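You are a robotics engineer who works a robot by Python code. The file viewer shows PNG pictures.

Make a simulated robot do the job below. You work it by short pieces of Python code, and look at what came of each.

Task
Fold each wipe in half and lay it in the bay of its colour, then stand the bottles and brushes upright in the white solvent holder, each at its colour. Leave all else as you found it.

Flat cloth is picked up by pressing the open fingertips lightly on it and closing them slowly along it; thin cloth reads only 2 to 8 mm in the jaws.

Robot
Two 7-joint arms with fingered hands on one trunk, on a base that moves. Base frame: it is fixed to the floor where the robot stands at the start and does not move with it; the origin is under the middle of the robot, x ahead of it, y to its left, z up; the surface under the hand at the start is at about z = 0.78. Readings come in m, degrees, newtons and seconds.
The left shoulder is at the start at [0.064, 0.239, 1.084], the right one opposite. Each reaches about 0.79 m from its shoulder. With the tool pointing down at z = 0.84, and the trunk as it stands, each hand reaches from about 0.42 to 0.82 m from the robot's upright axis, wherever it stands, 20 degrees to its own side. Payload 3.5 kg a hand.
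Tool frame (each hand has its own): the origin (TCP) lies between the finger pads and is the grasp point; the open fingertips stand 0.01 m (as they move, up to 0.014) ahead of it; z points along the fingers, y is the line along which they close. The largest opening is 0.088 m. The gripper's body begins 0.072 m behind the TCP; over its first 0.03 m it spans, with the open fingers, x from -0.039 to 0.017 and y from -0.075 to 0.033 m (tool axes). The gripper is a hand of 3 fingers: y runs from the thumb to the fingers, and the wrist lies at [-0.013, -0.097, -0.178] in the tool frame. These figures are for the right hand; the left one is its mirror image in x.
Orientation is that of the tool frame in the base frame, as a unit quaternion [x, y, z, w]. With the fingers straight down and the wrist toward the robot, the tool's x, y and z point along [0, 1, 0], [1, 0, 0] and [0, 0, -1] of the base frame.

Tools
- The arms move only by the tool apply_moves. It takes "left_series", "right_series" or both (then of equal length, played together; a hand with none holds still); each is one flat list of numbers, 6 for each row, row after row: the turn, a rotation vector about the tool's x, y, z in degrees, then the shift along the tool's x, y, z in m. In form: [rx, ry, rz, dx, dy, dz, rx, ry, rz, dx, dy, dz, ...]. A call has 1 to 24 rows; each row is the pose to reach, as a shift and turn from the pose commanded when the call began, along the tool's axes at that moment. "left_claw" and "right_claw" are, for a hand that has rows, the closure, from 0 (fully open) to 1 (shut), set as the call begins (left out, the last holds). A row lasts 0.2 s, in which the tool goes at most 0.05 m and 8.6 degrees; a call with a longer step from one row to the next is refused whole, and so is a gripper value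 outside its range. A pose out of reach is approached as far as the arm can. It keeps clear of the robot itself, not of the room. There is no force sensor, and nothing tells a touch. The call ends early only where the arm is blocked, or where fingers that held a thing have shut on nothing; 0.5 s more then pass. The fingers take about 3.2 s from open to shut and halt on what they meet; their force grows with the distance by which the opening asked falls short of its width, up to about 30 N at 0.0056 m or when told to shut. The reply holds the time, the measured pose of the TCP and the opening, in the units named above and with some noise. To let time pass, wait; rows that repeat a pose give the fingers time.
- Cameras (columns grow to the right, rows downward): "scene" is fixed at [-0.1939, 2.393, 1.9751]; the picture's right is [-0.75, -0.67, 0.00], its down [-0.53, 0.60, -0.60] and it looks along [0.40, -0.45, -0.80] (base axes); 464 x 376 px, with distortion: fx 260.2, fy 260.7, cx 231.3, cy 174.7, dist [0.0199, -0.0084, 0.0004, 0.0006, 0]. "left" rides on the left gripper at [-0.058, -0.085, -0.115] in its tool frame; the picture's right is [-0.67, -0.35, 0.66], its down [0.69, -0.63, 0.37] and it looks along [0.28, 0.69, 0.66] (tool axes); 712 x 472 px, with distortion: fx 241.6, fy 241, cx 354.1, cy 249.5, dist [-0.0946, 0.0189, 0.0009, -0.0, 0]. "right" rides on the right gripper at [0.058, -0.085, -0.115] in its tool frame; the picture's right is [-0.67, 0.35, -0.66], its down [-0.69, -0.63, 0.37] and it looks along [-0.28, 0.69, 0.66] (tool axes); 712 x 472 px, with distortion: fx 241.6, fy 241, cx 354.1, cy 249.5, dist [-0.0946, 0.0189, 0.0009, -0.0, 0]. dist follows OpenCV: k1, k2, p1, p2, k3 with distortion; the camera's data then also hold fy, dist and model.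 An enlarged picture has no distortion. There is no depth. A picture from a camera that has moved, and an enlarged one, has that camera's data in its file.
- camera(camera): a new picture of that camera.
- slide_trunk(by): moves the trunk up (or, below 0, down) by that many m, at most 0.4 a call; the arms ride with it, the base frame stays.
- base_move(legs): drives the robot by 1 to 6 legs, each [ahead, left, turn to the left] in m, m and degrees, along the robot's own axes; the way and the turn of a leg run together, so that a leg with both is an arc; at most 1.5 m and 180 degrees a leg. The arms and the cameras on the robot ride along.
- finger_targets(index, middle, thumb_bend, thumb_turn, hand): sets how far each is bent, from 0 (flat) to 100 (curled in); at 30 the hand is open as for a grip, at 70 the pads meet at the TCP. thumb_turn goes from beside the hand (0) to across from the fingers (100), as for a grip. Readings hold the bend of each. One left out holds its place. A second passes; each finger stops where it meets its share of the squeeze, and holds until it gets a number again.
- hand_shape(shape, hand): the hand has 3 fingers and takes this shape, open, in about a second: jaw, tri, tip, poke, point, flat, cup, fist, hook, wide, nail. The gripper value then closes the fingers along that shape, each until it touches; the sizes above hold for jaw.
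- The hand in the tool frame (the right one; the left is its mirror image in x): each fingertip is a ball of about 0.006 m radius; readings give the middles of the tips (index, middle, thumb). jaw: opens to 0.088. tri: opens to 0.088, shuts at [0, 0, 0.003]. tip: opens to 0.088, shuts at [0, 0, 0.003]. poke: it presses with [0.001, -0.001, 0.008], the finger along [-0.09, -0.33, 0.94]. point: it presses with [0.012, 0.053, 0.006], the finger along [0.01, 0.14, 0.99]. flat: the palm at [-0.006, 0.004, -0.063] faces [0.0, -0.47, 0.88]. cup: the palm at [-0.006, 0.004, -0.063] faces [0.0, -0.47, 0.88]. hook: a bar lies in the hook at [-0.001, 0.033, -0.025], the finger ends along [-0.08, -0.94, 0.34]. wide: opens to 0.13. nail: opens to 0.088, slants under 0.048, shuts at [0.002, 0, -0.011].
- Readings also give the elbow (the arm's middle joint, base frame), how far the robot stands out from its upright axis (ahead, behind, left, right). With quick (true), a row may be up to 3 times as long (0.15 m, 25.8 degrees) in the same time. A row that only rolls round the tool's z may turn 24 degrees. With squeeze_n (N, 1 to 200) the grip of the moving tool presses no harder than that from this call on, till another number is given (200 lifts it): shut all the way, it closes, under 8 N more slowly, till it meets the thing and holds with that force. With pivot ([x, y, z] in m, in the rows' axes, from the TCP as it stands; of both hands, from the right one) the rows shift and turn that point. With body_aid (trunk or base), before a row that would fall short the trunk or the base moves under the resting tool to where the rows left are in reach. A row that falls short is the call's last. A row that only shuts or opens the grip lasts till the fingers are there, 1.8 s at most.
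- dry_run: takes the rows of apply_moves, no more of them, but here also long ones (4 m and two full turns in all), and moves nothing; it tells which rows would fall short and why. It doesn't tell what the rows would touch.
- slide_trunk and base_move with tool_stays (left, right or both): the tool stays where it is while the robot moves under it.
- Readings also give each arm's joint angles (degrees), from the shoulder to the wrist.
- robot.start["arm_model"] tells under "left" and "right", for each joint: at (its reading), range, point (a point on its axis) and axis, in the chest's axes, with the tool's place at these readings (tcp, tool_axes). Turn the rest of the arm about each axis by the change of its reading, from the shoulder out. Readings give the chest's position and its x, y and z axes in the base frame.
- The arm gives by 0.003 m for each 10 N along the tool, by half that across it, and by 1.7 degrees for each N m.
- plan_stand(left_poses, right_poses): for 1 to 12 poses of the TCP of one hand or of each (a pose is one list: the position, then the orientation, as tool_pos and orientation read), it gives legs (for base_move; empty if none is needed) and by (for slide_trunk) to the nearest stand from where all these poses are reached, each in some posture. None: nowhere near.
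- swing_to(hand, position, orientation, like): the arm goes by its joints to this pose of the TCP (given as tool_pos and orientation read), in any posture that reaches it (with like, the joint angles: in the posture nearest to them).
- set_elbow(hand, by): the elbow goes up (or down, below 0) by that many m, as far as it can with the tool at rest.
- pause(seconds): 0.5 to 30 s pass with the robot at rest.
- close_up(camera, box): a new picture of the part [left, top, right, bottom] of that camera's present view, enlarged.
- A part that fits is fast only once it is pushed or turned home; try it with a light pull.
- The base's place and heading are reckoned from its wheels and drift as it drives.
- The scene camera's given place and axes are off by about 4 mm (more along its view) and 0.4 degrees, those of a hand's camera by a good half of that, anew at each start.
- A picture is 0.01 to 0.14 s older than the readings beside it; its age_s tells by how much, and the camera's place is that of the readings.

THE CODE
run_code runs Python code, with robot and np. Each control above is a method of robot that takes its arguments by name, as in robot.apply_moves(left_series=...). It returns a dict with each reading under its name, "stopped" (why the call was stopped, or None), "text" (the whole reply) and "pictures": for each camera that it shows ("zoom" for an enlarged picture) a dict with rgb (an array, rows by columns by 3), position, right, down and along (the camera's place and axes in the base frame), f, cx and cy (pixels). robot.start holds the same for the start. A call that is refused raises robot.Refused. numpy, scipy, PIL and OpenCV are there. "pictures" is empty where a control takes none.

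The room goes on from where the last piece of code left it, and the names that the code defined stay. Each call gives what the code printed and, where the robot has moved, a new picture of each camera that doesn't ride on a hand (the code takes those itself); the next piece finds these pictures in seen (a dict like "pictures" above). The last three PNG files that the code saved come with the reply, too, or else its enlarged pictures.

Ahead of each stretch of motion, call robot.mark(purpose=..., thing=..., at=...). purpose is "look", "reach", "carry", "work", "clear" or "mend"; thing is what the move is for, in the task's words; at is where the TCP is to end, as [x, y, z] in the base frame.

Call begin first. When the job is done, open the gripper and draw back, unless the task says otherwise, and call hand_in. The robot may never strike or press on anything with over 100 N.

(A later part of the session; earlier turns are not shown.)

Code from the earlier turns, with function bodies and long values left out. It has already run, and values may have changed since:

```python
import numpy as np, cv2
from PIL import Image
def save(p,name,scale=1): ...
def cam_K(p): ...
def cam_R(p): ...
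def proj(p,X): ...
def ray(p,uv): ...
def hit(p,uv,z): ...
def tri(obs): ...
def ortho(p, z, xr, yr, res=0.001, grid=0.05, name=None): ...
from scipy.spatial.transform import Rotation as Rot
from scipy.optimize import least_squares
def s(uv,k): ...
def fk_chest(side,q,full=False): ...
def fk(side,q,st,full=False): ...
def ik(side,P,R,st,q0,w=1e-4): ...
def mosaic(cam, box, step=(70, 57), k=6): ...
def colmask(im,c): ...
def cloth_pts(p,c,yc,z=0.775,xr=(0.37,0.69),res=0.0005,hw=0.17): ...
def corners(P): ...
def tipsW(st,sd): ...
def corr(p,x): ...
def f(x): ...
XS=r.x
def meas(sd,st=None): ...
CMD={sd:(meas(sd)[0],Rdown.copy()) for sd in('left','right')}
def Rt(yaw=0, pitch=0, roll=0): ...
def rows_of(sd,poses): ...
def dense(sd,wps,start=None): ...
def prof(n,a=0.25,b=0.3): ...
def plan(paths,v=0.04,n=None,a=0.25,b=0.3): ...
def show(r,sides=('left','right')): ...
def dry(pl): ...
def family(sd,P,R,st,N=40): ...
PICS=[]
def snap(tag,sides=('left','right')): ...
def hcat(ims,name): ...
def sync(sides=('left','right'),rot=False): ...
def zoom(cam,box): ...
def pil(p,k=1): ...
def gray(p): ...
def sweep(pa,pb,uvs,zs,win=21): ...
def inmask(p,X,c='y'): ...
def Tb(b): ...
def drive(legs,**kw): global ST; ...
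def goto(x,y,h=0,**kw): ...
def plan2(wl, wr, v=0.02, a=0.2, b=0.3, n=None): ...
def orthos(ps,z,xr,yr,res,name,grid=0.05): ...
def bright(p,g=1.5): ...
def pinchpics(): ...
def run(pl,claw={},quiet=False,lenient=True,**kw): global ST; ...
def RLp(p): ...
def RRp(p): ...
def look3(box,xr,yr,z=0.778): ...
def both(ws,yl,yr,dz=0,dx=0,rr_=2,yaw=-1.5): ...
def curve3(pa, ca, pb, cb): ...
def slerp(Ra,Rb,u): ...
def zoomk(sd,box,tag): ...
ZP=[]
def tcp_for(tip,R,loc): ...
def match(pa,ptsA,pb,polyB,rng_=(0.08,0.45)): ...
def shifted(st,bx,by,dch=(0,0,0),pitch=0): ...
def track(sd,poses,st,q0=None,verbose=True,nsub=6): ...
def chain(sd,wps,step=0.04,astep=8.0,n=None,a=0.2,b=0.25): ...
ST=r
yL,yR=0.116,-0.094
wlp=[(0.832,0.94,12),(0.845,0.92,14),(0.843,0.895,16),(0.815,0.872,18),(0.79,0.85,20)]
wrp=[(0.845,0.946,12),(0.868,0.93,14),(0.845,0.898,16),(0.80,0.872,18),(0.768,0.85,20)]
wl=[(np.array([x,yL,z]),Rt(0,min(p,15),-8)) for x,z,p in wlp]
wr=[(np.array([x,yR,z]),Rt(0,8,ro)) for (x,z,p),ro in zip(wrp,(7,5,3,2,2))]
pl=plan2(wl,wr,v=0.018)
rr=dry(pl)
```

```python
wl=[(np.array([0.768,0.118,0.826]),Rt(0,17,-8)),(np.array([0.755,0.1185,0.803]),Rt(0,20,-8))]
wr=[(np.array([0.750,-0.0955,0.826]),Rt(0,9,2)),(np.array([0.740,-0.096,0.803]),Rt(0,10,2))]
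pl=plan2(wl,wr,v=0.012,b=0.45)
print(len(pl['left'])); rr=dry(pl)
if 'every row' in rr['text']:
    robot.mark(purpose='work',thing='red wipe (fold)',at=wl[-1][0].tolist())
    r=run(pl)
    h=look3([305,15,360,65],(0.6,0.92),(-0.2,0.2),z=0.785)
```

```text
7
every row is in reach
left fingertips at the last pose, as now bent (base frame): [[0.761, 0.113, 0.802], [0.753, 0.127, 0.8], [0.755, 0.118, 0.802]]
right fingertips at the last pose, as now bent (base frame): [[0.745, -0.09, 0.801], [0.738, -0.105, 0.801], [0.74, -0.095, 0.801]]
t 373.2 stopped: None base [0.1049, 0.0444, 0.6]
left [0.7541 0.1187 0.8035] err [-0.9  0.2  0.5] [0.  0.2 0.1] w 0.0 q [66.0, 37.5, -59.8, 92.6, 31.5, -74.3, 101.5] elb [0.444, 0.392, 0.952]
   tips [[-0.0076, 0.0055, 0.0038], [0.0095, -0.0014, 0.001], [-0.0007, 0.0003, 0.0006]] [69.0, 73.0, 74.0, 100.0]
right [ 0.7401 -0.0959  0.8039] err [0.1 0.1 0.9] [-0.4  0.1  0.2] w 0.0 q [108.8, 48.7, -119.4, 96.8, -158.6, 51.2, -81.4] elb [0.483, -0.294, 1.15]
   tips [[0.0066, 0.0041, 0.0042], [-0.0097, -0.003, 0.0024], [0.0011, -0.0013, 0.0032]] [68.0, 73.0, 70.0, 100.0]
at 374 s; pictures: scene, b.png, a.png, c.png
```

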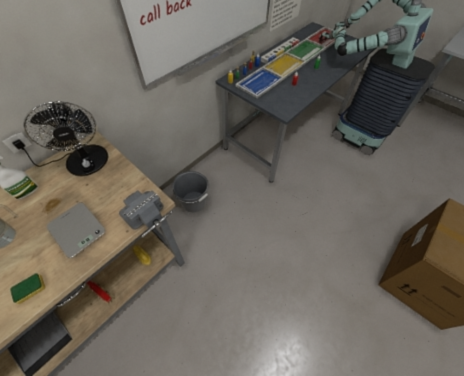

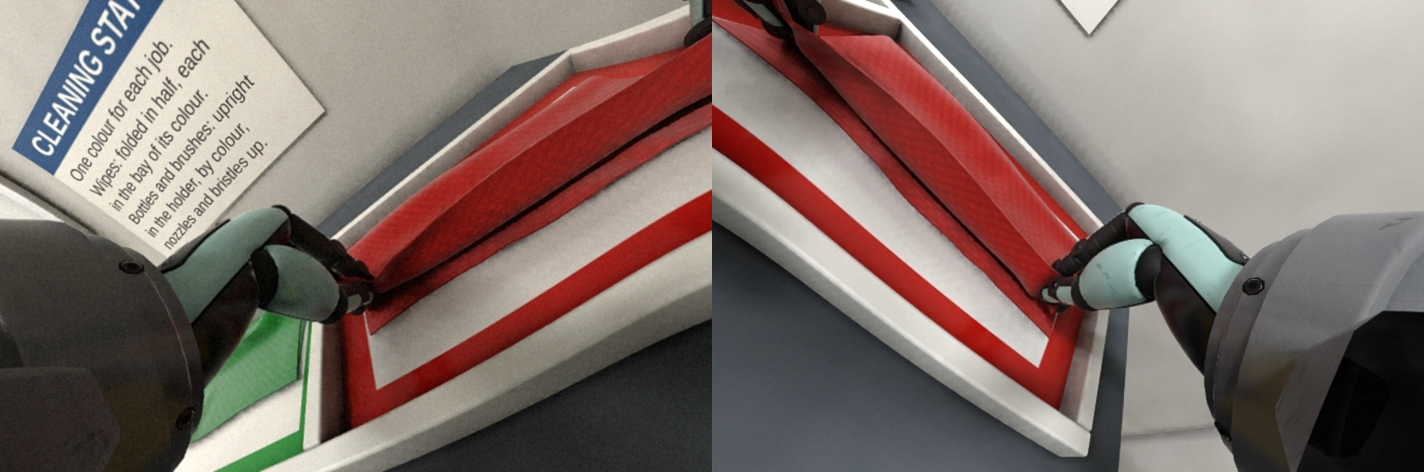

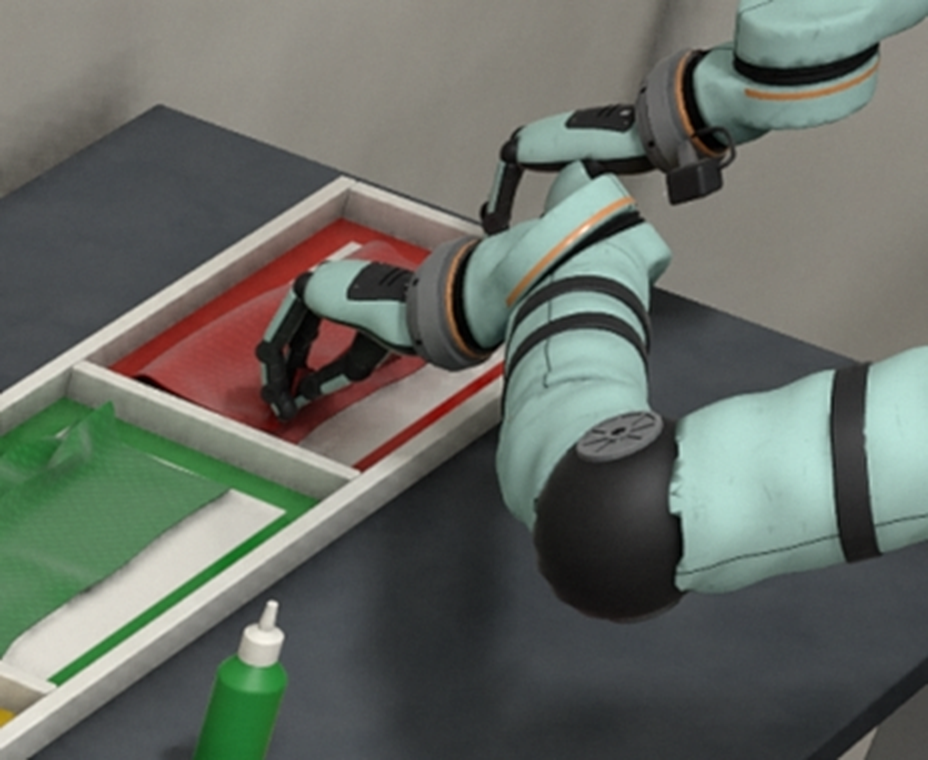

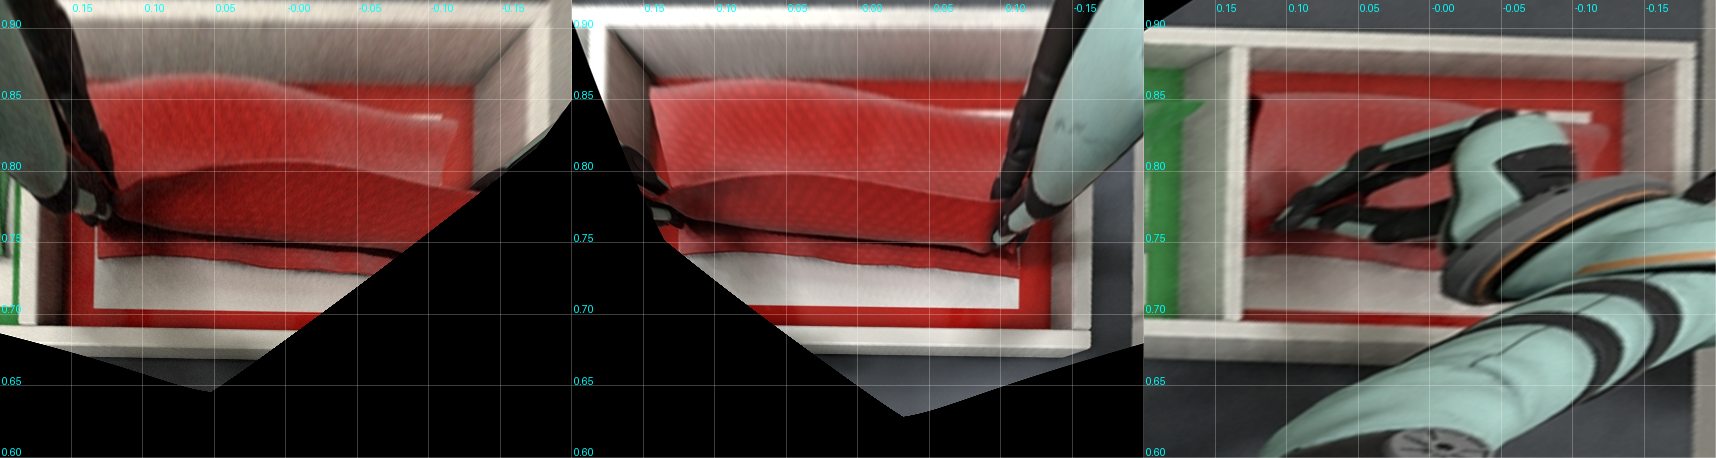

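```python
wlp=[(0.785,0.845,15),(0.835,0.885,12),(0.860,0.882,12),(0.852,0.862,15),(0.812,0.838,20),(0.782,0.815,24),(0.771,0.802,25)]
wrp=[(0.770,0.845,9),(0.820,0.885,8),(0.846,0.882,8),(0.838,0.862,9),(0.797,0.838,10),(0.767,0.815,11),(0.755,0.802,12)]
ys=[0.0,0.001,0.0015,0.002,0.0025,0.0025,0.0025]
wl=[(np.array([x,0.118+d,z]),Rt(0,p,-8)) for (x,z,p),d in zip(wlp,ys)]; wr=[(np.array([x,-0.096-d,z]),Rt(0,p,2)) for (x,z,p),d in zip(wrp,ys)]
pl=plan2(wl,wr,v=0.02,b=0.35)
print(len(pl['left'])); rr=dry(pl)
if 'every row' in rr['text']:
    robot.mark(purpose='work',thing='red wipe (fold)',at=wl[-1][0].tolist())
    r=run(pl)
    h=look3([305,15,360,65],(0.6,0.92),(-0.2,0.2),z=0.785)
```

```text
18
every row is in reach
left fingertips at the last pose, as now bent (base frame): [[0.777, 0.115, 0.802], [0.769, 0.129, 0.799], [0.771, 0.12, 0.801]]
right fingertips at the last pose, as now bent (base frame): [[0.76, -0.092, 0.8], [0.753, -0.107, 0.8], [0.755, -0.097, 0.8]]
t 380.7 stopped: None base [0.1049, 0.0444, 0.6]
left [0.77   0.1203 0.8023] err [-1.  -0.2  0.3] [-0.1  0.4  0. ] w 0.0 q [64.4, 35.7, -59.2, 89.3, 23.0, -70.3, 102.3] elb [0.441, 0.386, 0.943]
   tips [[-0.0076, 0.0055, 0.0038], [0.0095, -0.0014, 0.001], [-0.0007, 0.0003, 0.0006]] [69.0, 73.0, 74.0, 100.0]
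right [ 0.7552 -0.0983  0.8029] err [0.2 0.2 0.9] [-0.2  0.1  0.1] w 0.0 q [108.1, 47.3, -120.2, 93.5, -160.4, 49.5, -79.1] elb [0.486, -0.288, 1.147]
   tips [[0.0066, 0.0041, 0.0042], [-0.0097, -0.003, 0.0024], [0.0011, -0.0013, 0.0032]] [69.0, 73.0, 70.0, 100.0]
at 381 s; pictures: scene, b.png, a.png, c.png
```

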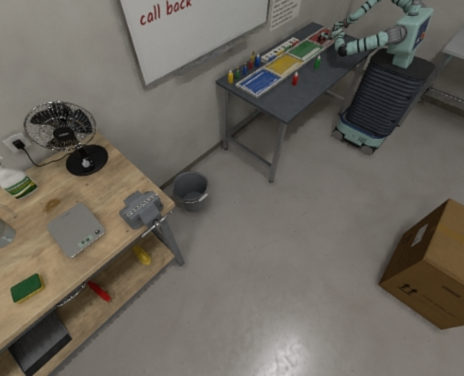

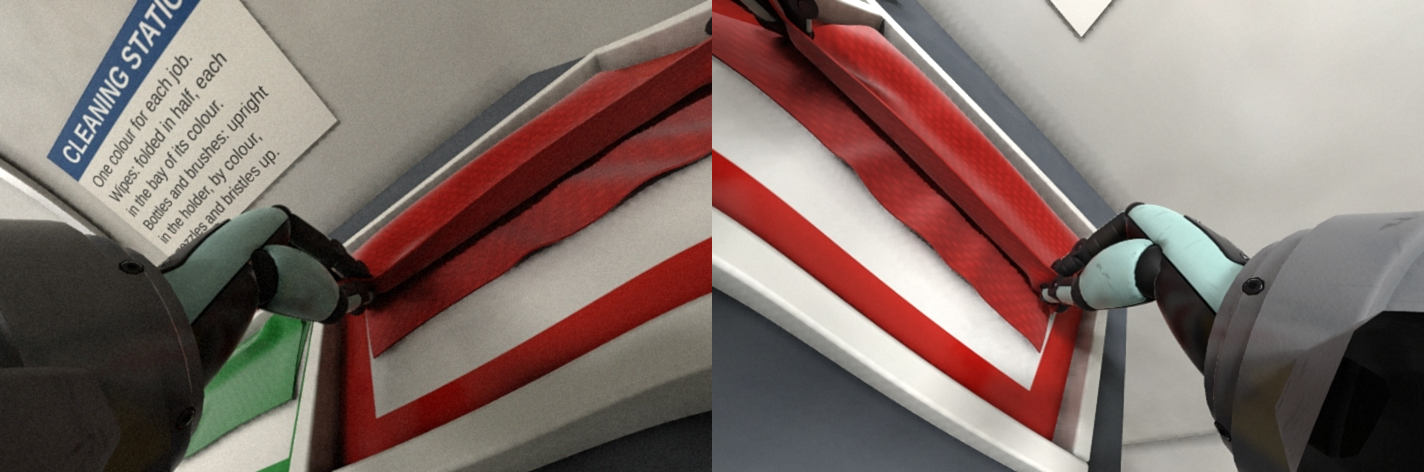

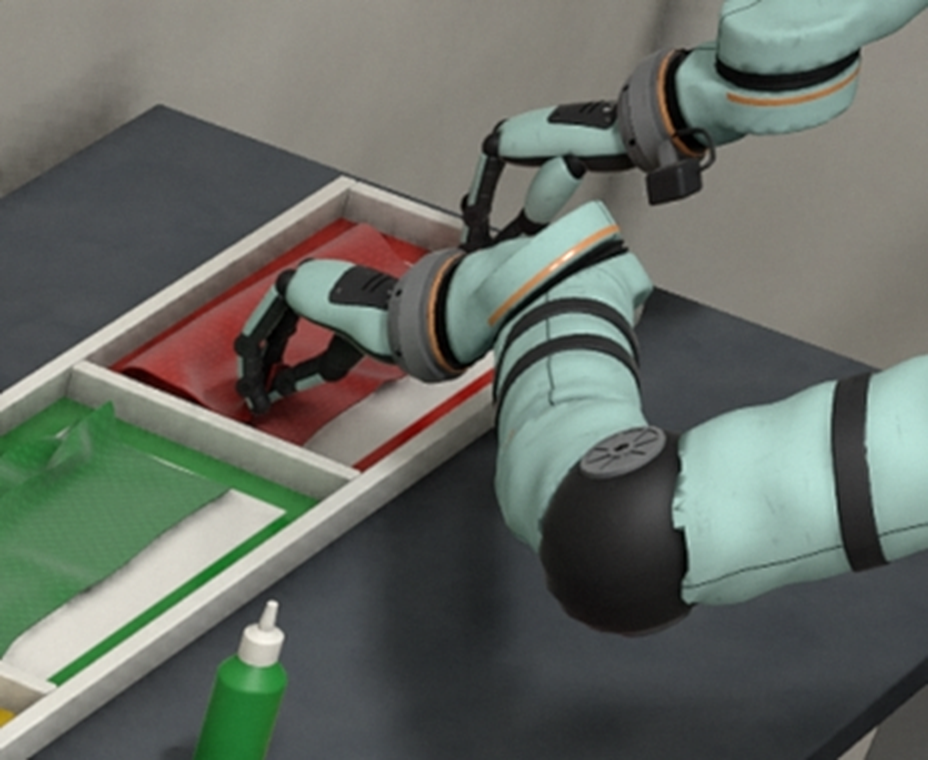

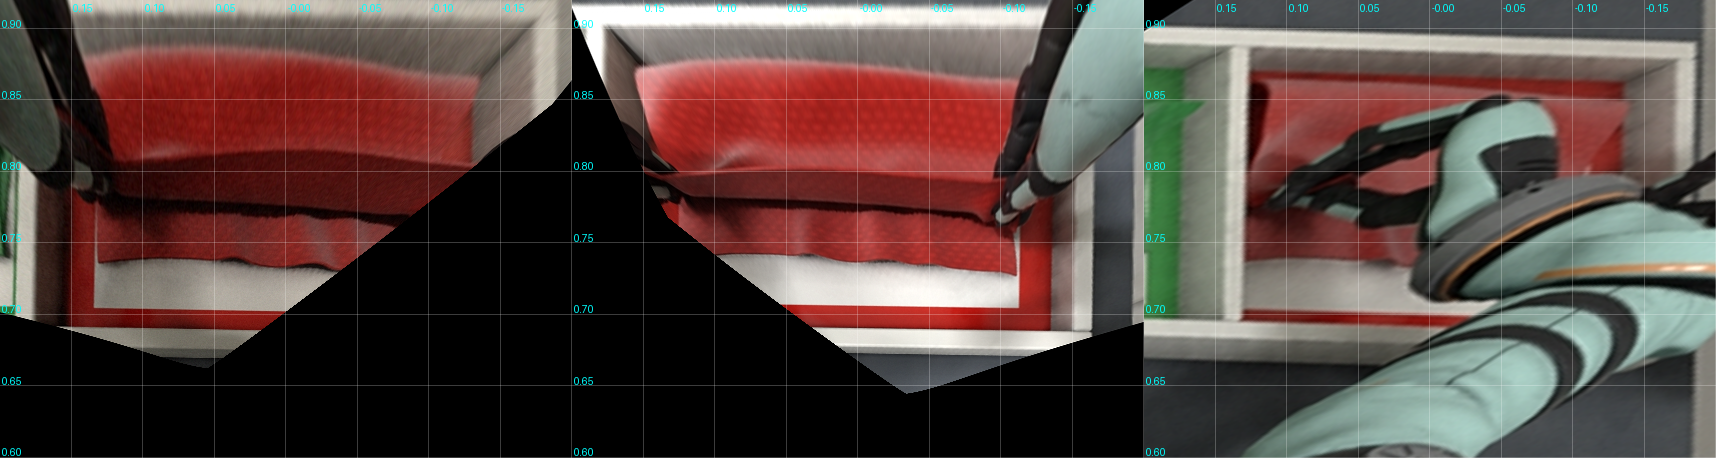

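```python
PL,RL=CMD['left'];PR,RR=CMD['right']
robot.mark(purpose='clear',thing='red wipe',at=[0.70,0.12,0.93])
ds=[(-0.002,0.001),(-0.006,0.002),(-0.012,0.003),(-0.019,0.003),(-0.027,0.003),(-0.035,0.004),(-0.042,0.010),(-0.048,0.025),(-0.054,0.05),(-0.06,0.08),(-0.066,0.108),(-0.07,0.125),(-0.071,0.13)]
pl={'left':[],'right':[]}
for i,(dx,dz) in enumerate(ds):
    f=np.clip((dz-0.004)/0.126,0,1)
    pl['left'].append((PL+[dx,0,dz],Rt(0,25-20*f,-8+8*f))); pl['right'].append((PR+[dx,0,dz],Rt(0,12-10*np.clip(-dx/0.05,0,1),2)))
rr=dry(pl)
if 'every row' in rr['text']:
    r=run(pl,claw={'left':0.7,'right':0.7})
    h=look3([305,15,360,65],(0.6,0.92),(-0.2,0.2),z=0.785)
```

```text
every row is in reach
left fingertips at the last pose, as now bent (base frame): [[0.705, 0.115, 0.929], [0.698, 0.13, 0.931], [0.7, 0.12, 0.931]]
right fingertips at the last pose, as now bent (base frame): [[0.688, -0.092, 0.929], [0.681, -0.107, 0.93], [0.683, -0.097, 0.93]]
t 384.5 stopped: None base [0.1049, 0.0444, 0.6]
left [0.6997 0.1205 0.9321] err [-0.3  0.   0.1] [-0.1 -0.3 -0.1] w 0.0294 q [78.5, 40.1, -48.9, 103.0, 75.0, -112.0, 101.9] elb [0.473, 0.387, 1.021]
   tips [[-0.0039, 0.0193, 0.0038], [0.0092, 0.0187, 0.0028], [-0.0002, -0.0198, 0.0019]] [58.0, 58.0, 56.0, 100.0]
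right [ 0.6843 -0.0977  0.9331] err [0.3 0.8 1.1] [-0.3 -0.4  0.2] w 0.0286 q [131.3, 59.3, -122.9, 111.0, -128.2, 52.8, -100.7] elb [0.431, -0.317, 1.256]
   tips [[0.0049, 0.0187, 0.0031], [-0.0081, 0.02, 0.0033], [-0.0001, -0.0192, 0.0017]] [59.0, 58.0, 57.0, 100.0]
at 384 s; pictures: scene, b.png, a.png, c.png
```

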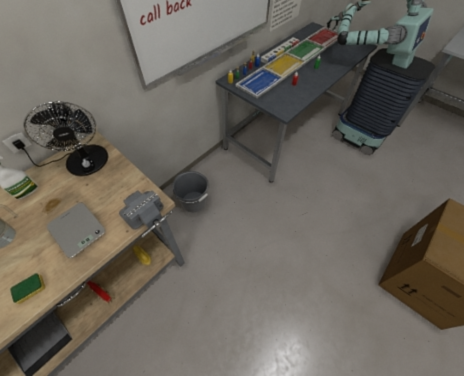

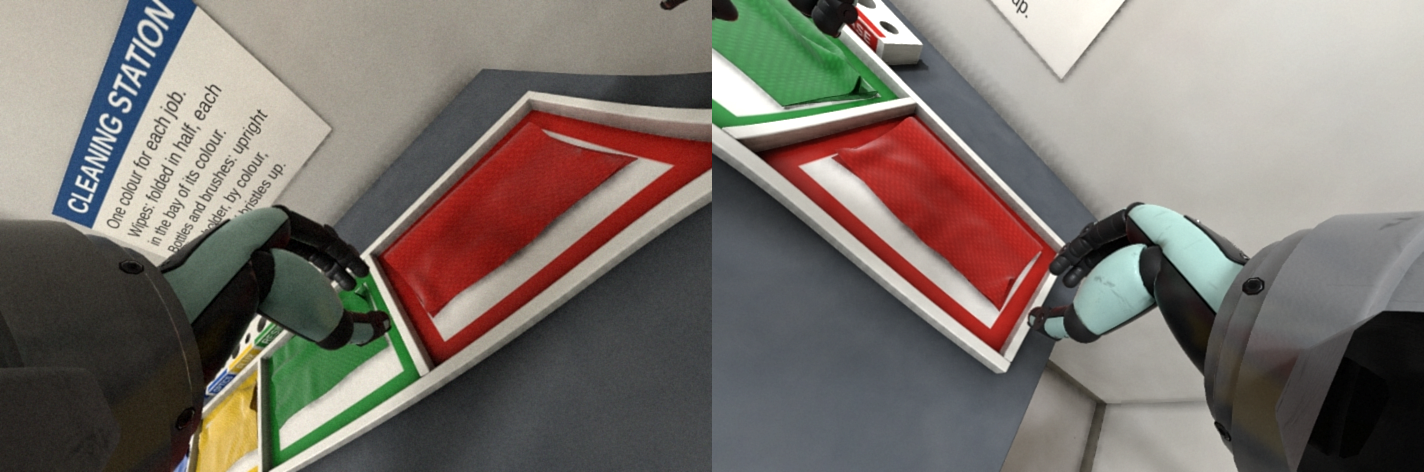

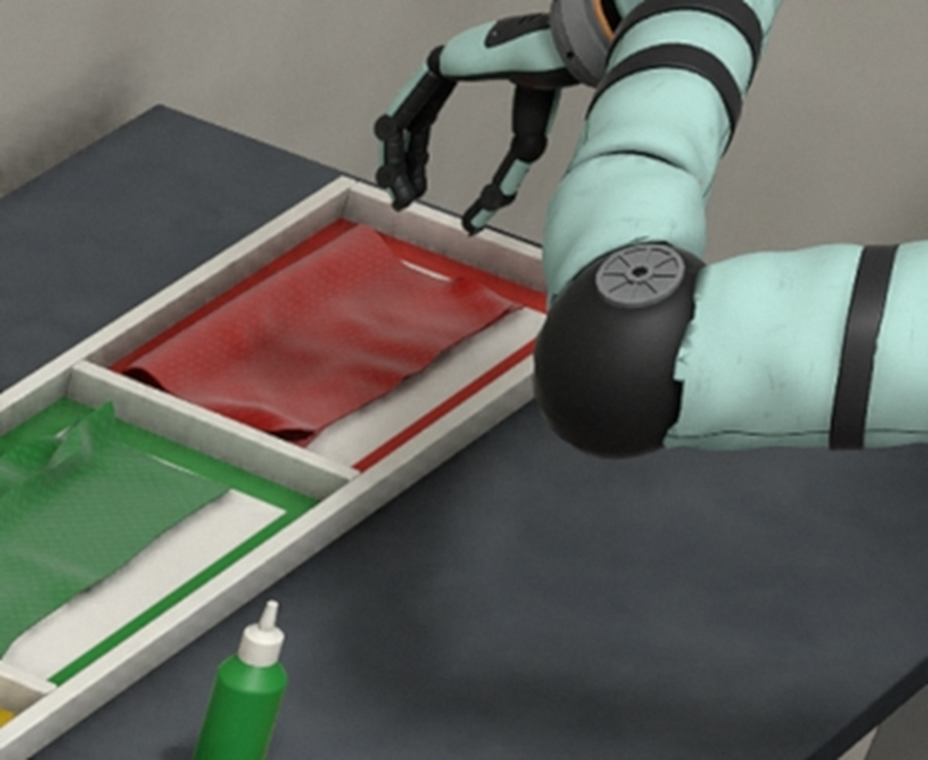

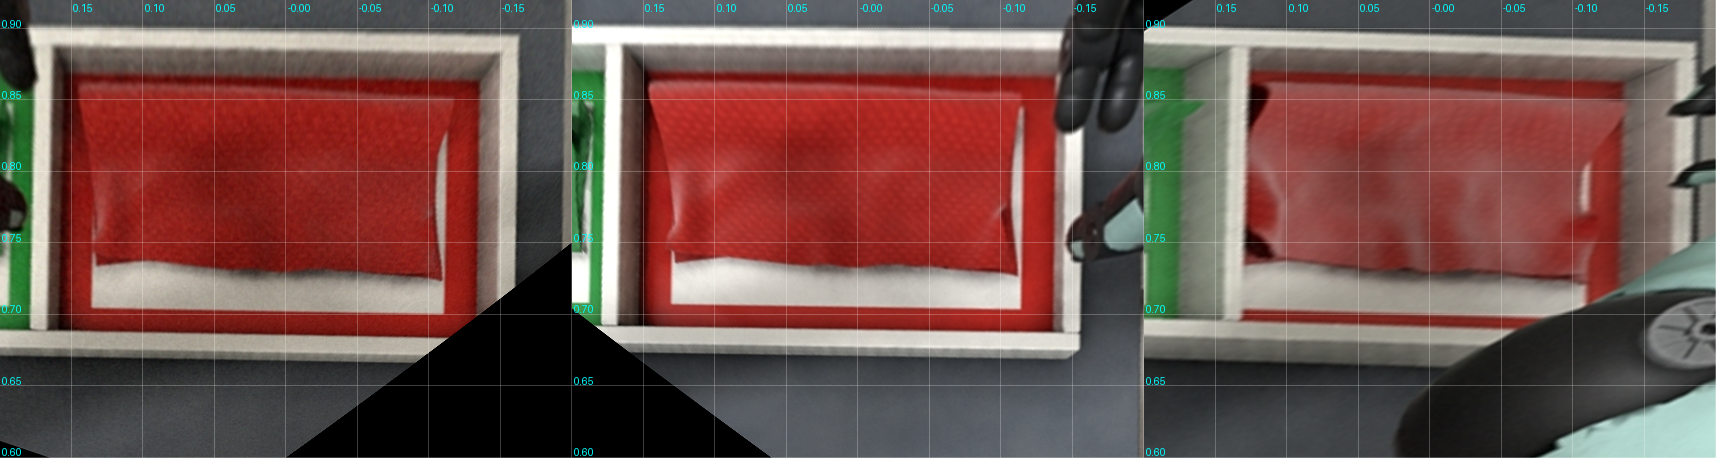

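```python
import cv2
def rect(p,O,U,V,nu,nv,res):
    uu,vv=np.meshgrid(np.arange(nu)*res,np.arange(nv)*res)
    X=np.array(O)+uu[...,None]*np.array(U)+vv[...,None]*np.array(V)
    q=proj(p,X).astype(np.float32)
    im=cv2.remap(np.asarray(p['rgb']).astype(np.uint8),q[...,0],q[...,1],cv2.INTER_CUBIC,borderValue=0)
    return im,X
c1=tri([(PICS[147],(374,180)),(PICS[162],(1156-712,148)),(PICS[120],(429,42))]);c2=tri([(PICS[147],(208,126)),(PICS[162],(1011-712,156)),(PICS[120],(304,179))])
print(c1,c2)
A_=np.radians(-1.55); Ux=np.array([np.cos(A_),np.sin(A_),0]); Uy=np.array([-np.sin(A_),np.cos(A_),0])
O=(c1[0]+c2[0])/2+0.2*Uy+[0,0,0.3]
ims=[Image.fromarray(rect(PICS[i],O,-Uy,[0,0,-1],400,330,0.001)[0]) for i in (147,162,120,121)]
hcat(ims,'a.png')
O2=np.array([1.02,0.74,0.81])
ims=[Image.fromarray(rect(PICS[i],O2,-Uy,-Ux,900,230,0.0006)[0]) for i in (121,122,123,162,147,165)]
I=Image.new('RGB',(1800,690))
for k,im in enumerate(ims): I.paste(im,((k%2)*900,(k//2)*230))
I.save('b.png')
```

```text
(array([1.0413, 0.0612, 0.9156]), [0.00674733324697562, 0.002616433477237515, 0.00854690352523927]) (array([1.0873, 0.4793, 0.9041]), [0.0075267942140139, 0.0008997567878902458, 0.007415732748475628])
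at 384 s; pictures: a.png, b.png
```

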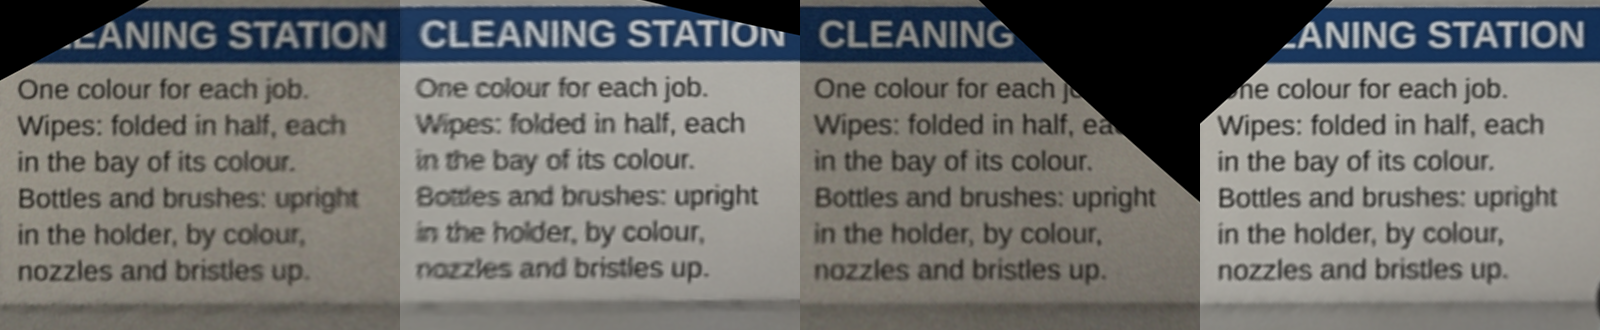

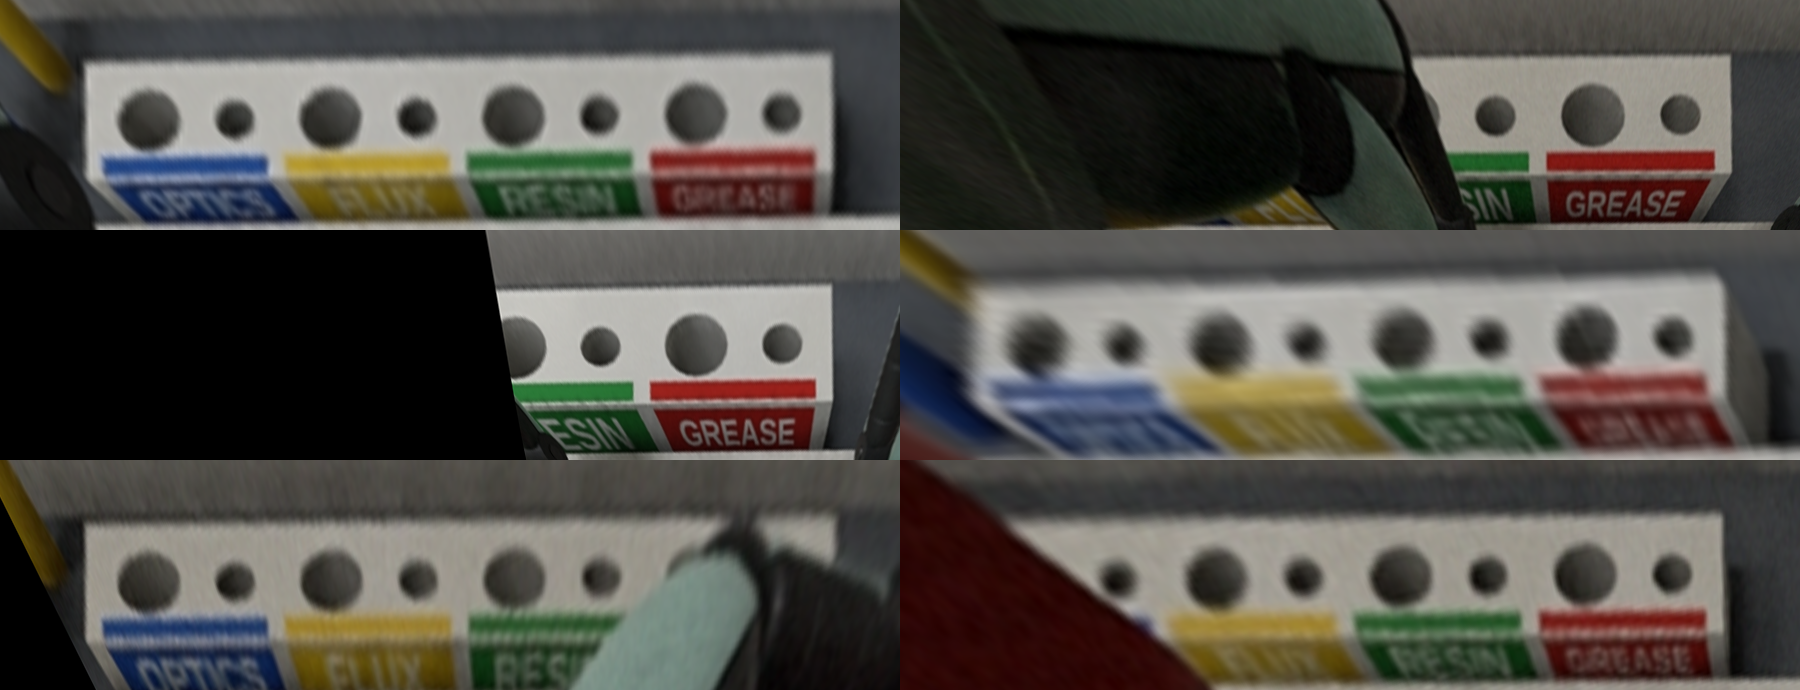

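```python
planes={'sign':(O+0.03*Uy,-Uy,np.array([0,0,-1.]),470,330,0.001,162,24,14),
        'holder':(O2,-Uy,-Ux,900,230,0.0006,121,45,16),
        'grease':(np.array([0.90,0.18,0.781]),-Uy,-Ux,480,320,0.0007,150,30,16)}
idxs=[i for i,p in enumerate(PICS) if abs(p['base'][1]-0.315)<0.002 and abs(p['base'][0]-0.102)<0.002]
# drop repeats of the same pose
keep=[]
for i in idxs:
    if not any(PICS[j]['side']==PICS[i]['side'] and np.linalg.norm(PICS[j]['tool'][0]-PICS[i]['tool'][0])<0.004 and np.abs(PICS[j]['tool'][1]-PICS[i]['tool'][1]).max()<0.02 for j in keep) or i in (162,121,150): keep.append(i)
print(len(keep))
def gray(im): return cv2.GaussianBlur(cv2.cvtColor(im,cv2.COLOR_RGB2GRAY).astype(np.float32),(0,0),1.5)
OBS=[];PTS=[];PNAME=[]
for nm,(O_,U,V,nu,nv,res,ref,hw,sr) in planes.items():
    R_={i:gray(rect(PICS[i],O_,U,V,nu,nv,res)[0]) for i in keep}
    if nm=='sign': cs=[(u,v) for u in range(80,400,45) for v in (50,105,160,215,260)]
    elif nm=='holder': cs=[(int(149+182.3*k+d),int(119-1.9*k)) for k in range(4) for d in (0,86)]
    else: cs=[(u,v) for u in (170,215,260,305,350) for v in (175,)]
    for (u,v) in cs:
        w=hw if nm!='holder' else 38
        T=R_[ref][v-w:v+w+1,u-w:u+w+1] if nm!='holder' else R_[ref][v-38:v+33,u-38:u+39]
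        if T.std()<6: continue
        got=[]
        for i in keep:
            S=R_[i][v-w-sr:v-w+T.shape[0]+sr,u-w-sr:u+w+sr+1]
            if S.shape!=(T.shape[0]+2*sr,T.shape[1]+2*sr) or (S<1).mean()>0.0: continue
            m=cv2.matchTemplate(S,T,cv2.TM_CCOEFF_NORMED); y,x=np.unravel_index(m.argmax(),m.shape)
            if m[y,x]<0.9 or not(0<x<2*sr and 0<y<2*sr): continue
            dx=0.5*(m[y,x-1]-m[y,x+1])/(m[y,x-1]-2*m[y,x]+m[y,x+1]); dy=0.5*(m[y-1,x]-m[y+1,x])/(m[y-1,x]-2*m[y,x]+m[y+1,x])
            X=O_+(u+x-sr+dx)*res*U+(v+y-sr+dy)*res*V
            got.append((i,proj(PICS[i],X)))
        if len(got)>=4:
            PTS.append(O_+u*res*U+v*res*V);PNAME.append(nm)
            OBS+=[(len(PTS)-1,i,uv) for i,uv in got]
print(len(PTS),len(OBS),{n:PNAME.count(n) for n in planes})
used=sorted({o[1] for o in OBS}); print(used)
def corrcam(p,m,e=None):
    # m: mount error in tool axes (rotvec, shift); e: small error of this one pose
    Rt_=p['tool'][1]; q=dict(p); Rm=Rot.from_rotvec(Rt_@m[:3]).as_matrix(); pos=np.array(p['position'])+Rt_@m[3:6]
    if e is not None: Rm=Rot.from_rotvec(e[:3]).as_matrix()@Rm; pos=pos+e[3:]
    for k in('right','down','along'): q[k]=Rm@np.array(p[k])
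    q['position']=pos; return q
byimg={i:([o[0] for o in OBS if o[1]==i],np.array([o[2] for o in OBS if o[1]==i])) for i in used}
def resid(x):
    M={'left':x[:6],'right':x[6:12]}; X=x[12:12+3*len(PTS)].reshape(-1,3); E=x[12+3*len(PTS):].reshape(-1,6); out=[]
    for k,i in enumerate(used):
        q=corrcam(PICS[i],M[PICS[i]['side']],E[k]); ids,uv=byimg[i]
        out.append(((proj(q,X[ids])-uv)/0.25).ravel())
    out.append((E/np.array([0.002]*3+[0.0006]*3)).ravel()); out.append(x[:12]/np.array(([0.005]*3+[0.003]*3)*2))
    return np.concatenate(out)
x0=np.r_[np.zeros(12),np.array(PTS).ravel(),np.zeros(6*len(used))]
sol=least_squares(resid,x0,loss='soft_l1',x_scale=1e-3,max_nfev=25)
x=sol.x; print('rms px',np.sqrt(np.mean(resid(x)[:2*len(OBS)]**2))*0.25)
cov=np.linalg.inv(sol.jac.T@sol.jac); sdv=np.sqrt(np.diag(cov))
for k,sd in enumerate(('left','right')):
    print(sd,'rot deg',np.degrees(x[6*k:6*k+3]).round(2),'+-',np.degrees(sdv[6*k:6*k+3]).round(2),'mm',(x[6*k+3:6*k+6]*1000).round(1),'+-',(sdv[6*k+3:6*k+6]*1000).round(1))
XP=x[12:12+3*len(PTS)].reshape(-1,3)
for n in planes: print(n,XP[[i for i,m in enumerate(PNAME) if m==n]].round(4)[:10])
E=x[12+3*len(PTS):].reshape(-1,6);print(np.degrees(E[:,:3]).std(0),E[:,3:].std(0))
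MOUNT={'left':x[:6].copy(),'right':x[6:12].copy()}
```

```text
41
50 936 {'sign': 37, 'holder': 8, 'grease': 5}
[120, 121, 122, 123, 124, 125, 126, 127, 129, 130, 131, 132, 133, 135, 137, 138, 139, 140, 141, 143, 145, 146, 147, 148, 150, 151, 152, 153, 154, 155, 157, 158, 160, 162, 163, 165, 167, 168, 170, 171, 172]
rms px 0.04616378526585291
left rot deg [-0.14 -0.06  0.03] +- [0.05 0.06 0.05] mm [-1.7 -1.  -1.3] +- [0.5 0.5 0.5]
right rot deg [0.03 0.13 0.08] +- [0.05 0.06 0.06] mm [-0.3 -3.9 -3.8] +- [0.5 0.5 0.5]
sign [[1.0714 0.4204 1.1619]
 [1.0714 0.4206 1.1062]
 [1.0712 0.4206 1.0505]
 [1.0711 0.4207 0.9949]
 [1.0708 0.4208 0.9494]
 [1.0703 0.3752 1.1618]
 [1.0704 0.3752 1.1062]
 [1.0703 0.3755 1.0505]
 [1.07   0.3755 0.9949]
 [1.07   0.3756 0.9492]]
holder [[0.9446 0.6547 0.8122]
 [0.9428 0.6027 0.8125]
 [0.9425 0.5447 0.8124]
 [0.941  0.493  0.8124]
 [0.9405 0.4351 0.8125]
 [0.9386 0.3831 0.8127]
 [0.9381 0.3255 0.8127]
 [0.9362 0.2737 0.8129]]
grease [[ 0.7748  0.0665  0.7823]
 [ 0.7739  0.0348  0.7824]
 [ 0.7729  0.0032  0.7824]
 [ 0.7719 -0.0284  0.7825]
 [ 0.771  -0.0602  0.7824]]
[0.0504 0.0323 0.0451] [0.0004 0.0001 0.0001]
at 384 s; pictures: none, as the robot has not moved
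```

```python
def cc(p,side=None):
    q=dict(p)
    if 'tool' not in q: q['tool']=meas(side); q['side']=side
    return corrcam(q,MOUNT[q['side']])
def zc(sd,box):
    p=zoom(sd,[int(round(b)) for b in box]); p['side']=sd;p['tool']=meas(sd);p['base']=list(ST['robot x, y, heading']); return cc(p)
def fit_hole(p,c,z,r0,res=0.0002):
    n=int(2*(r0+0.008)/res); im,X=rect(p,np.array([c[0]+n*res/2,c[1]+n*res/2,z]),[0,-1,0],[-1,0,0],n,n,res)
    g=cv2.GaussianBlur(im.astype(np.float32).min(2),(0,0),1.0); cx=cy=n/2
    from scipy.ndimage import map_coordinates
    for it in range(3):
        pts=[]
        for a in np.radians(np.arange(0,360,6)):
            rr=np.arange(r0-0.004,r0+0.004,res/2)/res
            v=map_coordinates(g,[cy+rr*np.sin(a),cx+rr*np.cos(a)],order=1); d=np.gradient(v); k=d.argmax()
            if 2<k<len(rr)-3 and d[k]>0.4:
                w=np.clip(d-0.5*d[k],0,None); w[np.abs(np.arange(len(d))-k)>14]=0; rk=(w*rr).sum()/w.sum()
                pts.append((cx+rk*np.cos(a),cy+rk*np.sin(a)))
        pts=np.array(pts)
        if len(pts)<20: return None
        f=least_squares(lambda t:np.hypot(pts[:,0]-t[0],pts[:,1]-t[1])-t[2],[cx,cy,r0/res],loss='cauchy',f_scale=1.0); cx,cy,rad=f.x
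    return np.array([c[0]+n*res/2-cy*res,c[1]+n*res/2-cx*res]),rad*res,np.median(np.abs(f.fun))*res,len(pts)
HN=['blue bottle','blue brush','yellow bottle','yellow brush','green bottle','green brush','red bottle','red brush']
H0=XP[[i for i,m in enumerate(PNAME) if m=='holder']]
for k,nm in enumerate(HN):
    o=[]
    for p in ZP:
        q=cc(p); uv=proj(q,H0[k])
        if 40<uv[0]<670 and 30<uv[1]<445:
            f=fit_hole(q,H0[k],0.8125,0.0185 if k%2==0 else 0.0117)
            if f and f[2]<0.0002 and f[3]>50: o.append(np.r_[f[0],f[1]])
    print(nm,np.round(o,4).tolist())
def crop(p,X,half,k=4,g=1.8):
    uv=proj(p,X); b=[int(uv[0]-half),int(uv[1]-half),int(uv[0]+half),int(uv[1]+half)]
    im=pil(bright(p,g)).crop(b).resize((2*half*k,2*half*k),Image.LANCZOS); return im,b
ims=[]
for i in (129,138,142,121):
    im,b=crop(PICS[i],np.array([0.59,0.468,0.83]),70,3); ims.append(im); print(i,b)
hcat(ims,'a.png')
```

```text
blue bottle [[0.9438, 0.6544, 0.0189]]
blue brush [[0.9428, 0.6024, 0.0119]]
yellow bottle [[0.9417, 0.5444, 0.0189]]
yellow brush [[0.9389, 0.4932, 0.0118], [0.9407, 0.4924, 0.0119], [0.9409, 0.4925, 0.012], [0.9409, 0.4921, 0.0119]]
green bottle [[0.9379, 0.4353, 0.0188], [0.9398, 0.4345, 0.0189], [0.938, 0.4348, 0.0188], [0.9398, 0.4341, 0.0189]]
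green brush [[0.937, 0.3834, 0.0119], [0.9388, 0.3825, 0.012], [0.938, 0.3828, 0.012], [0.9393, 0.3826, 0.012], [0.9372, 0.3829, 0.0119], [0.9389, 0.3822, 0.0119]]
red bottle [[0.9361, 0.3255, 0.0188], [0.9377, 0.3244, 0.0189], [0.937, 0.3249, 0.0189], [0.9382, 0.3244, 0.019], [0.9361, 0.3251, 0.0189], [0.9378, 0.3242, 0.0189]]
red brush [[0.9352, 0.2736, 0.0119], [0.9367, 0.2723, 0.012], [0.9361, 0.2728, 0.012], [0.9373, 0.2721, 0.012], [0.9353, 0.2732, 0.012], [0.9368, 0.2721, 0.0119]]
129 [323, 308, 463, 448]
138 [40, -43, 180, 96]
142 [73, -16, 213, 123]
121 [6, 121, 146, 261]
at 384 s; pictures: a.png
```

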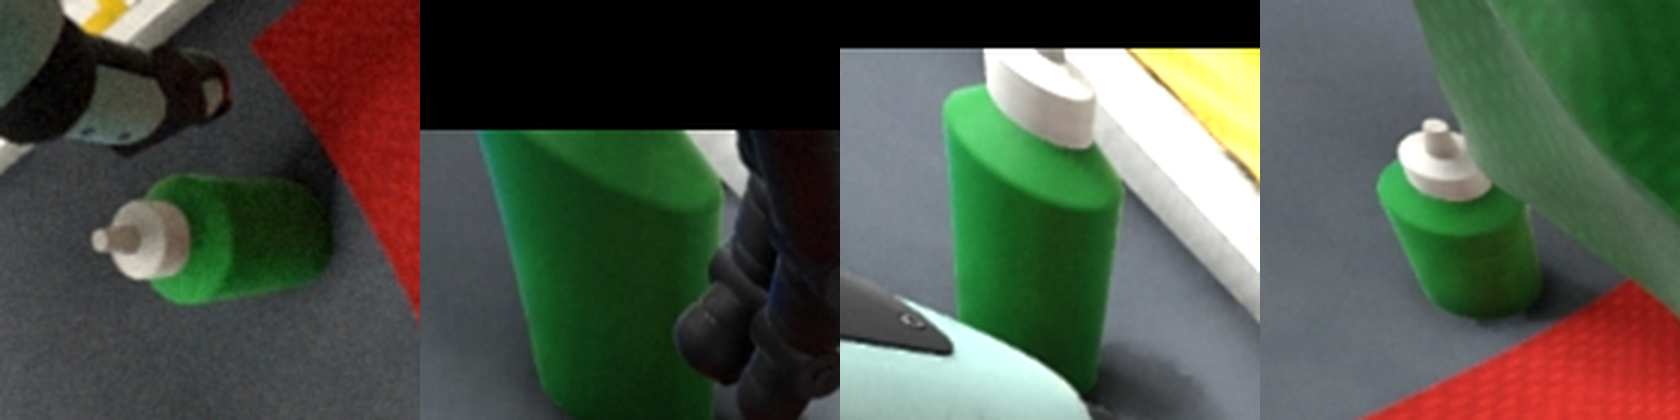

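```python
from PIL import ImageDraw
P129,P121,P142,P138,P146=[cc(PICS[i]) for i in (129,121,142,138,146)]
tip,e=tri([(P129,(323+s(100,3),308+s(240,3))),(P121,(6+s(1435-1260,3),121+s(125,3)))]);print(tip,e)
ZT=0.7785
def overlay(p,c,prof_,half=None,k=3,g=1.8,X=None,axis=(0,0,1),col=(255,0,255)):
    axis=np.array(axis,float);axis/=np.linalg.norm(axis); e1=np.cross(axis,[0,1,0.01]);e1/=np.linalg.norm(e1);e2=np.cross(axis,e1)
    if half: im,b=crop(p,np.array(X if X is not None else np.array(c)+0.05*axis),half,k,g)
    else: im=pil(bright(p,g)); b=[0,0]; im=im.resize((im.width*k,im.height*k),Image.LANCZOS) if k!=1 else im
    d=ImageDraw.Draw(im); a=np.linspace(0,2*np.pi,49)
    for hh,rr in prof_:
        q=proj(p,np.array(c)+hh*axis+rr*(np.cos(a)[:,None]*e1+np.sin(a)[:,None]*e2)); q=(q-b[:2]+0.5)*k-0.5
        for u in q[::2]: d.ellipse([u[0]-0.7,u[1]-0.7,u[0]+0.7,u[1]+0.7],fill=col)
    return im
BOT=[(0.001,0.016),(0.068,0.016),(0.077,0.009),(0.089,0.009),(tip[2]-ZT,0.002)]
c=np.array([tip[0],tip[1],ZT])
hcat([overlay(p,c,BOT,70,3) for p in (P129,P142,P121,P146)],'a.png')
```

```text
[0.5841 0.4697 0.8864] [0.0006073016277533588, 0.0006073016277534252]
at 384 s; pictures: a.png
```

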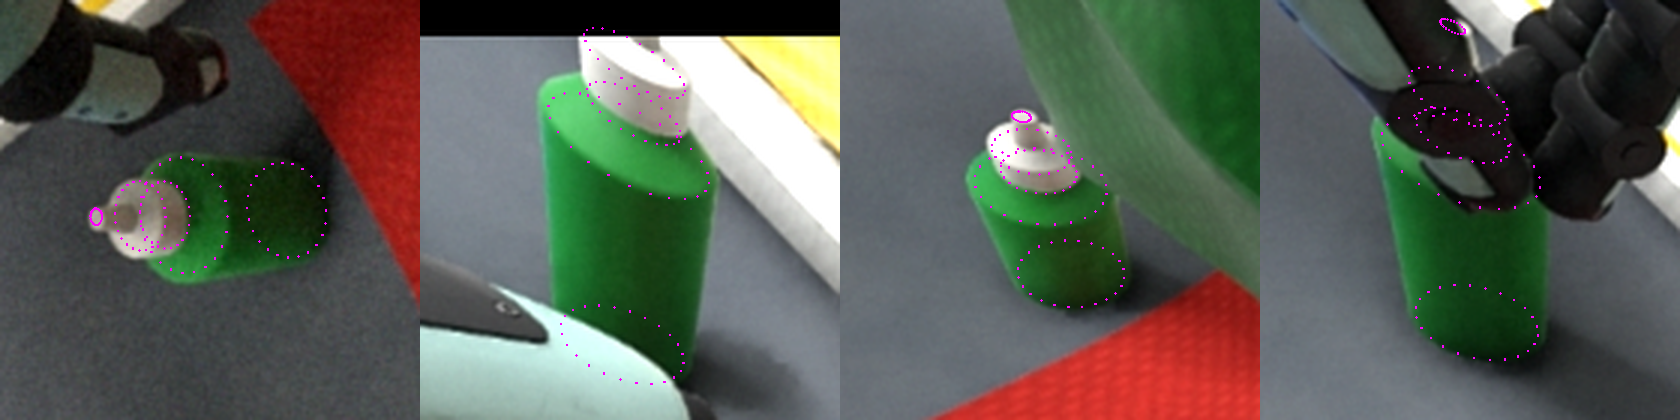

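```python
print(ST['text'][-420:])
for pitch in (0,10,20,30):
    for x in (0.945,0.975,1.025):
        ps=[list(map(float,np.r_[x,0.28,z,Rot.from_matrix(Rt(0,pitch,0)).as_quat()])) for z in (0.845,0.90)]
        r=robot.plan_stand(left_poses=ps); print(pitch,x,r['text'][:160].replace('\n',' '))
for i,p in enumerate(PICS[:120]):
    P,R=p['tool']
    if p['base'][1]>0.5 and P[2]>0.85: print(i,p['tag'],p['side'][0],np.round(p['base'],3),P.round(3),R[:,2].round(2))
```

```text
]
right_elbow: [0.431, -0.317, 1.256]
left joints allow a turn about the tool's z of: [150.0, -50.0]
right joints allow a turn about the tool's z of: [320.0, -30.0]
trunk travel left (down, up): [-0.167, 0.287]
robot x, y, heading: [0.1049, 0.0444, 0.6]
stands out: [0.64, 0.24, 0.41, 0.44]
chest position: [0.144, 0.0437, 1.0866]
chest axes: [[0.9755, 0.0091, -0.2199], [-0.0093, 1.0, 0.0001], [0.2198, 0.0019, 0.9755]]
0 0.945 legs: [[0.075, 0.075, 0.0], [0.0, 0.0, -30.0]] by: 0.0
0 0.975 legs: [[0.075, 0.075, 0.0], [0.0, 0.0, -60.0]] by: 0.0
0 1.025 legs: [[0.075, 0.15, 0.0], [0.0, 0.0, -60.0]] by: 0.0
10 0.945 legs: [[0.075, 0.0, 0.0], [0.0, 0.0, -15.0]] by: -0.1
10 0.975 legs: [[0.075, 0.0, 0.0], [0.0, 0.0, -15.0]] by: -0.1
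10 1.025 legs: [[0.075, 0.15, 0.0], [0.0, 0.0, -60.0]] by: 0.0
20 0.945 legs: [[0.15, 0.075, 0.0]] by: 0.0
20 0.975 legs: [[0.075, 0.0, 0.0], [0.0, 0.0, -15.0]] by: -0.1
20 1.025 legs: [[0.075, 0.075, 0.0], [0.0, 0.0, -60.0]] by: 0.0
30 0.945 legs: [[0.0, 0.0, -15.0]] by: -0.1
30 0.975 legs: [[0.15, 0.075, 0.0]] by: 0.0
30 1.025 legs: [[0.075, 0.075, 0.0], [0.0, 0.0, -15.0]] by: -0.1
20 aty l [0.1   0.616 0.6  ] [0.673 0.708 1.06 ] [ 0.  0. -1.]
21 aty r [0.1   0.616 0.6  ] [0.671 0.55  1.028] [ 0.    0.14 -0.99]
26 aftery l [0.1   0.616 0.5  ] [0.719 0.708 0.92 ] [-0.   -0.01 -1.  ]
27 aftery r [0.1   0.616 0.5  ] [0.71  0.538 0.92 ] [ 0.  0. -1.]
50 liftb l [0.1   0.616 0.5  ] [0.671 0.712 1.089] [-0.  0. -1.]
51 liftb r [0.1   0.616 0.5  ] [0.67  0.541 1.089] [ 0.    0.06 -1.  ]
52 atb l [0.1   0.934 0.8  ] [0.675 1.029 1.088] [ 0.  0. -1.]
53 atb r [0.1   0.934 0.8  ] [0.675 0.859 1.089] [ 0.    0.05 -1.  ]
54 lb1 l [0.1   0.933 0.8  ] [0.846 1.021 0.885] [ 0.07 -0.   -1.  ]
55 lb1 r [0.1   0.933 0.8  ] [0.838 0.851 0.873] [ 0.07  0.05 -1.  ]
66 look l [0.1   0.933 0.8  ] [0.758 1.018 0.958] [-0.04 -0.   -1.  ]
67 look r [0.1   0.933 0.8  ] [0.754 0.851 0.943] [-0.05  0.05 -1.  ]
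72 look l [0.1   0.933 0.8  ] [0.813 0.999 0.851] [ 0.03 -0.   -1.  ]
78 look l [0.1   0.933 0.8  ] [0.665 1.021 0.946] [-0.01  0.   -1.  ]
79 look r [0.1   0.933 0.8  ] [0.661 0.846 0.946] [-0.01  0.03 -1.  ]
80 look l [0.1   0.933 0.8  ] [0.655 1.023 0.887] [-0.26  0.01 -0.97]
81 look r [0.1   0.933 0.8  ] [0.651 0.847 0.886] [-0.26  0.04 -0.96]
82 look l [0.1   0.933 0.8  ] [0.646 1.023 0.92 ] [-0.66  0.01 -0.76]
83 look r [0.1   0.933 0.8  ] [0.642 0.848 0.921] [-0.67  0.04 -0.74]
84 hang l [0.1   0.933 0.8  ] [0.699 1.019 1.072] [ 0.15  0.36 -0.92]
85 hang r [0.1   0.933 0.8  ] [0.695 0.92  0.93 ] [ 0.16  0.78 -0.61]
86 hang2 l [0.1   0.933 0.8  ] [0.699 1.019 1.072] [ 0.15  0.36 -0.92]
87 hang2 r [0.1   0.933 0.8  ] [0.695 0.92  0.93 ] [ 0.16  0.78 -0.61]
88 hang3 l [0.1   0.933 0.8  ] [0.699 1.02  1.072] [ 0.29  0.27 -0.92]
89 hang3 r [0.1   0.933 0.8  ] [0.736 0.924 0.942] [-0.32  0.79 -0.53]
90 g l [0.1   0.933 0.8  ] [0.699 1.02  1.072] [ 0.29  0.27 -0.92]
91 g r [0.1   0.933 0.8  ] [0.721 0.983 0.907] [-0.3   0.79 -0.53]
92 g2 l [0.1   0.933 0.8  ] [0.699 1.02  1.072] [ 0.29  0.27 -0.92]
93 g2 r [0.1   0.933 0.8  ] [0.721 0.982 0.907] [-0.3   0.79 -0.53]
94 lev l [0.1   0.933 0.8  ] [0.665 1.02  0.975] [ 0.  0. -1.]
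95 lev r [0.1   0.933 0.8  ] [0.66  0.853 0.957] [ 0.    0.07 -1.  ]
98 look l [0.1   0.933 0.8  ] [0.73  1.022 0.911] [ 0.02  0.   -1.  ]
99 look r [0.1   0.933 0.8  ] [0.73  0.848 0.91 ] [ 0.02 -0.   -1.  ]
118 lift l [0.1   0.933 0.8  ] [0.545 1.019 0.935] [ 0. -0. -1.]
119 lift r [0.1   0.933 0.8  ] [0.546 0.842 0.934] [ 0.  0. -1.]
at 384 s; pictures: scene
```

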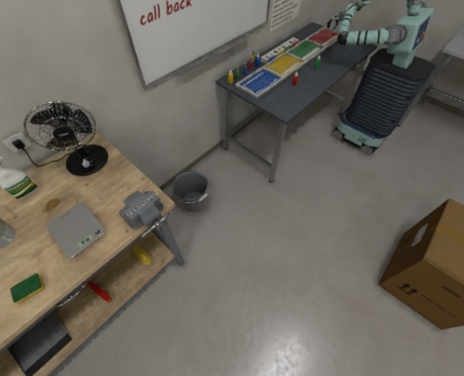

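```python
hcat([pil(bright(PICS[52],1.3)),pil(bright(PICS[53],1.3))],'a.png')
hcat([pil(bright(PICS[54],1.3)),pil(bright(PICS[55],1.3))],'b.png')
z1=corr(zoom('scene',[150,10,300,110]),XS); z2=corr(zoom('scene',[325,0,464,160]),XS)
hcat([pil(bright(z1,1.3)).resize((928,760),Image.LANCZOS),pil(bright(z2,1.8)).resize((928,760),Image.LANCZOS)],'c.png')
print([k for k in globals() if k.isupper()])
```

```text
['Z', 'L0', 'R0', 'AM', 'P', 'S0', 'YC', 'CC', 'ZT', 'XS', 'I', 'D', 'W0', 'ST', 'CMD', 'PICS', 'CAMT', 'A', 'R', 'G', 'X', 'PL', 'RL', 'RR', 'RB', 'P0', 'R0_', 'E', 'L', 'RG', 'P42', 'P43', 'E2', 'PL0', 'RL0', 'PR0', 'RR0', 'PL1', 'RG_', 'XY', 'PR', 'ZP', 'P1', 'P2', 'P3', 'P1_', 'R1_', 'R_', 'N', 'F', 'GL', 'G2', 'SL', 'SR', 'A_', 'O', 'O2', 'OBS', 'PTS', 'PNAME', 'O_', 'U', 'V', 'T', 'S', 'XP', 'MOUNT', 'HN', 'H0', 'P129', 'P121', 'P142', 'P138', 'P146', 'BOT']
at 384 s; pictures: a.png, b.png, c.png
```

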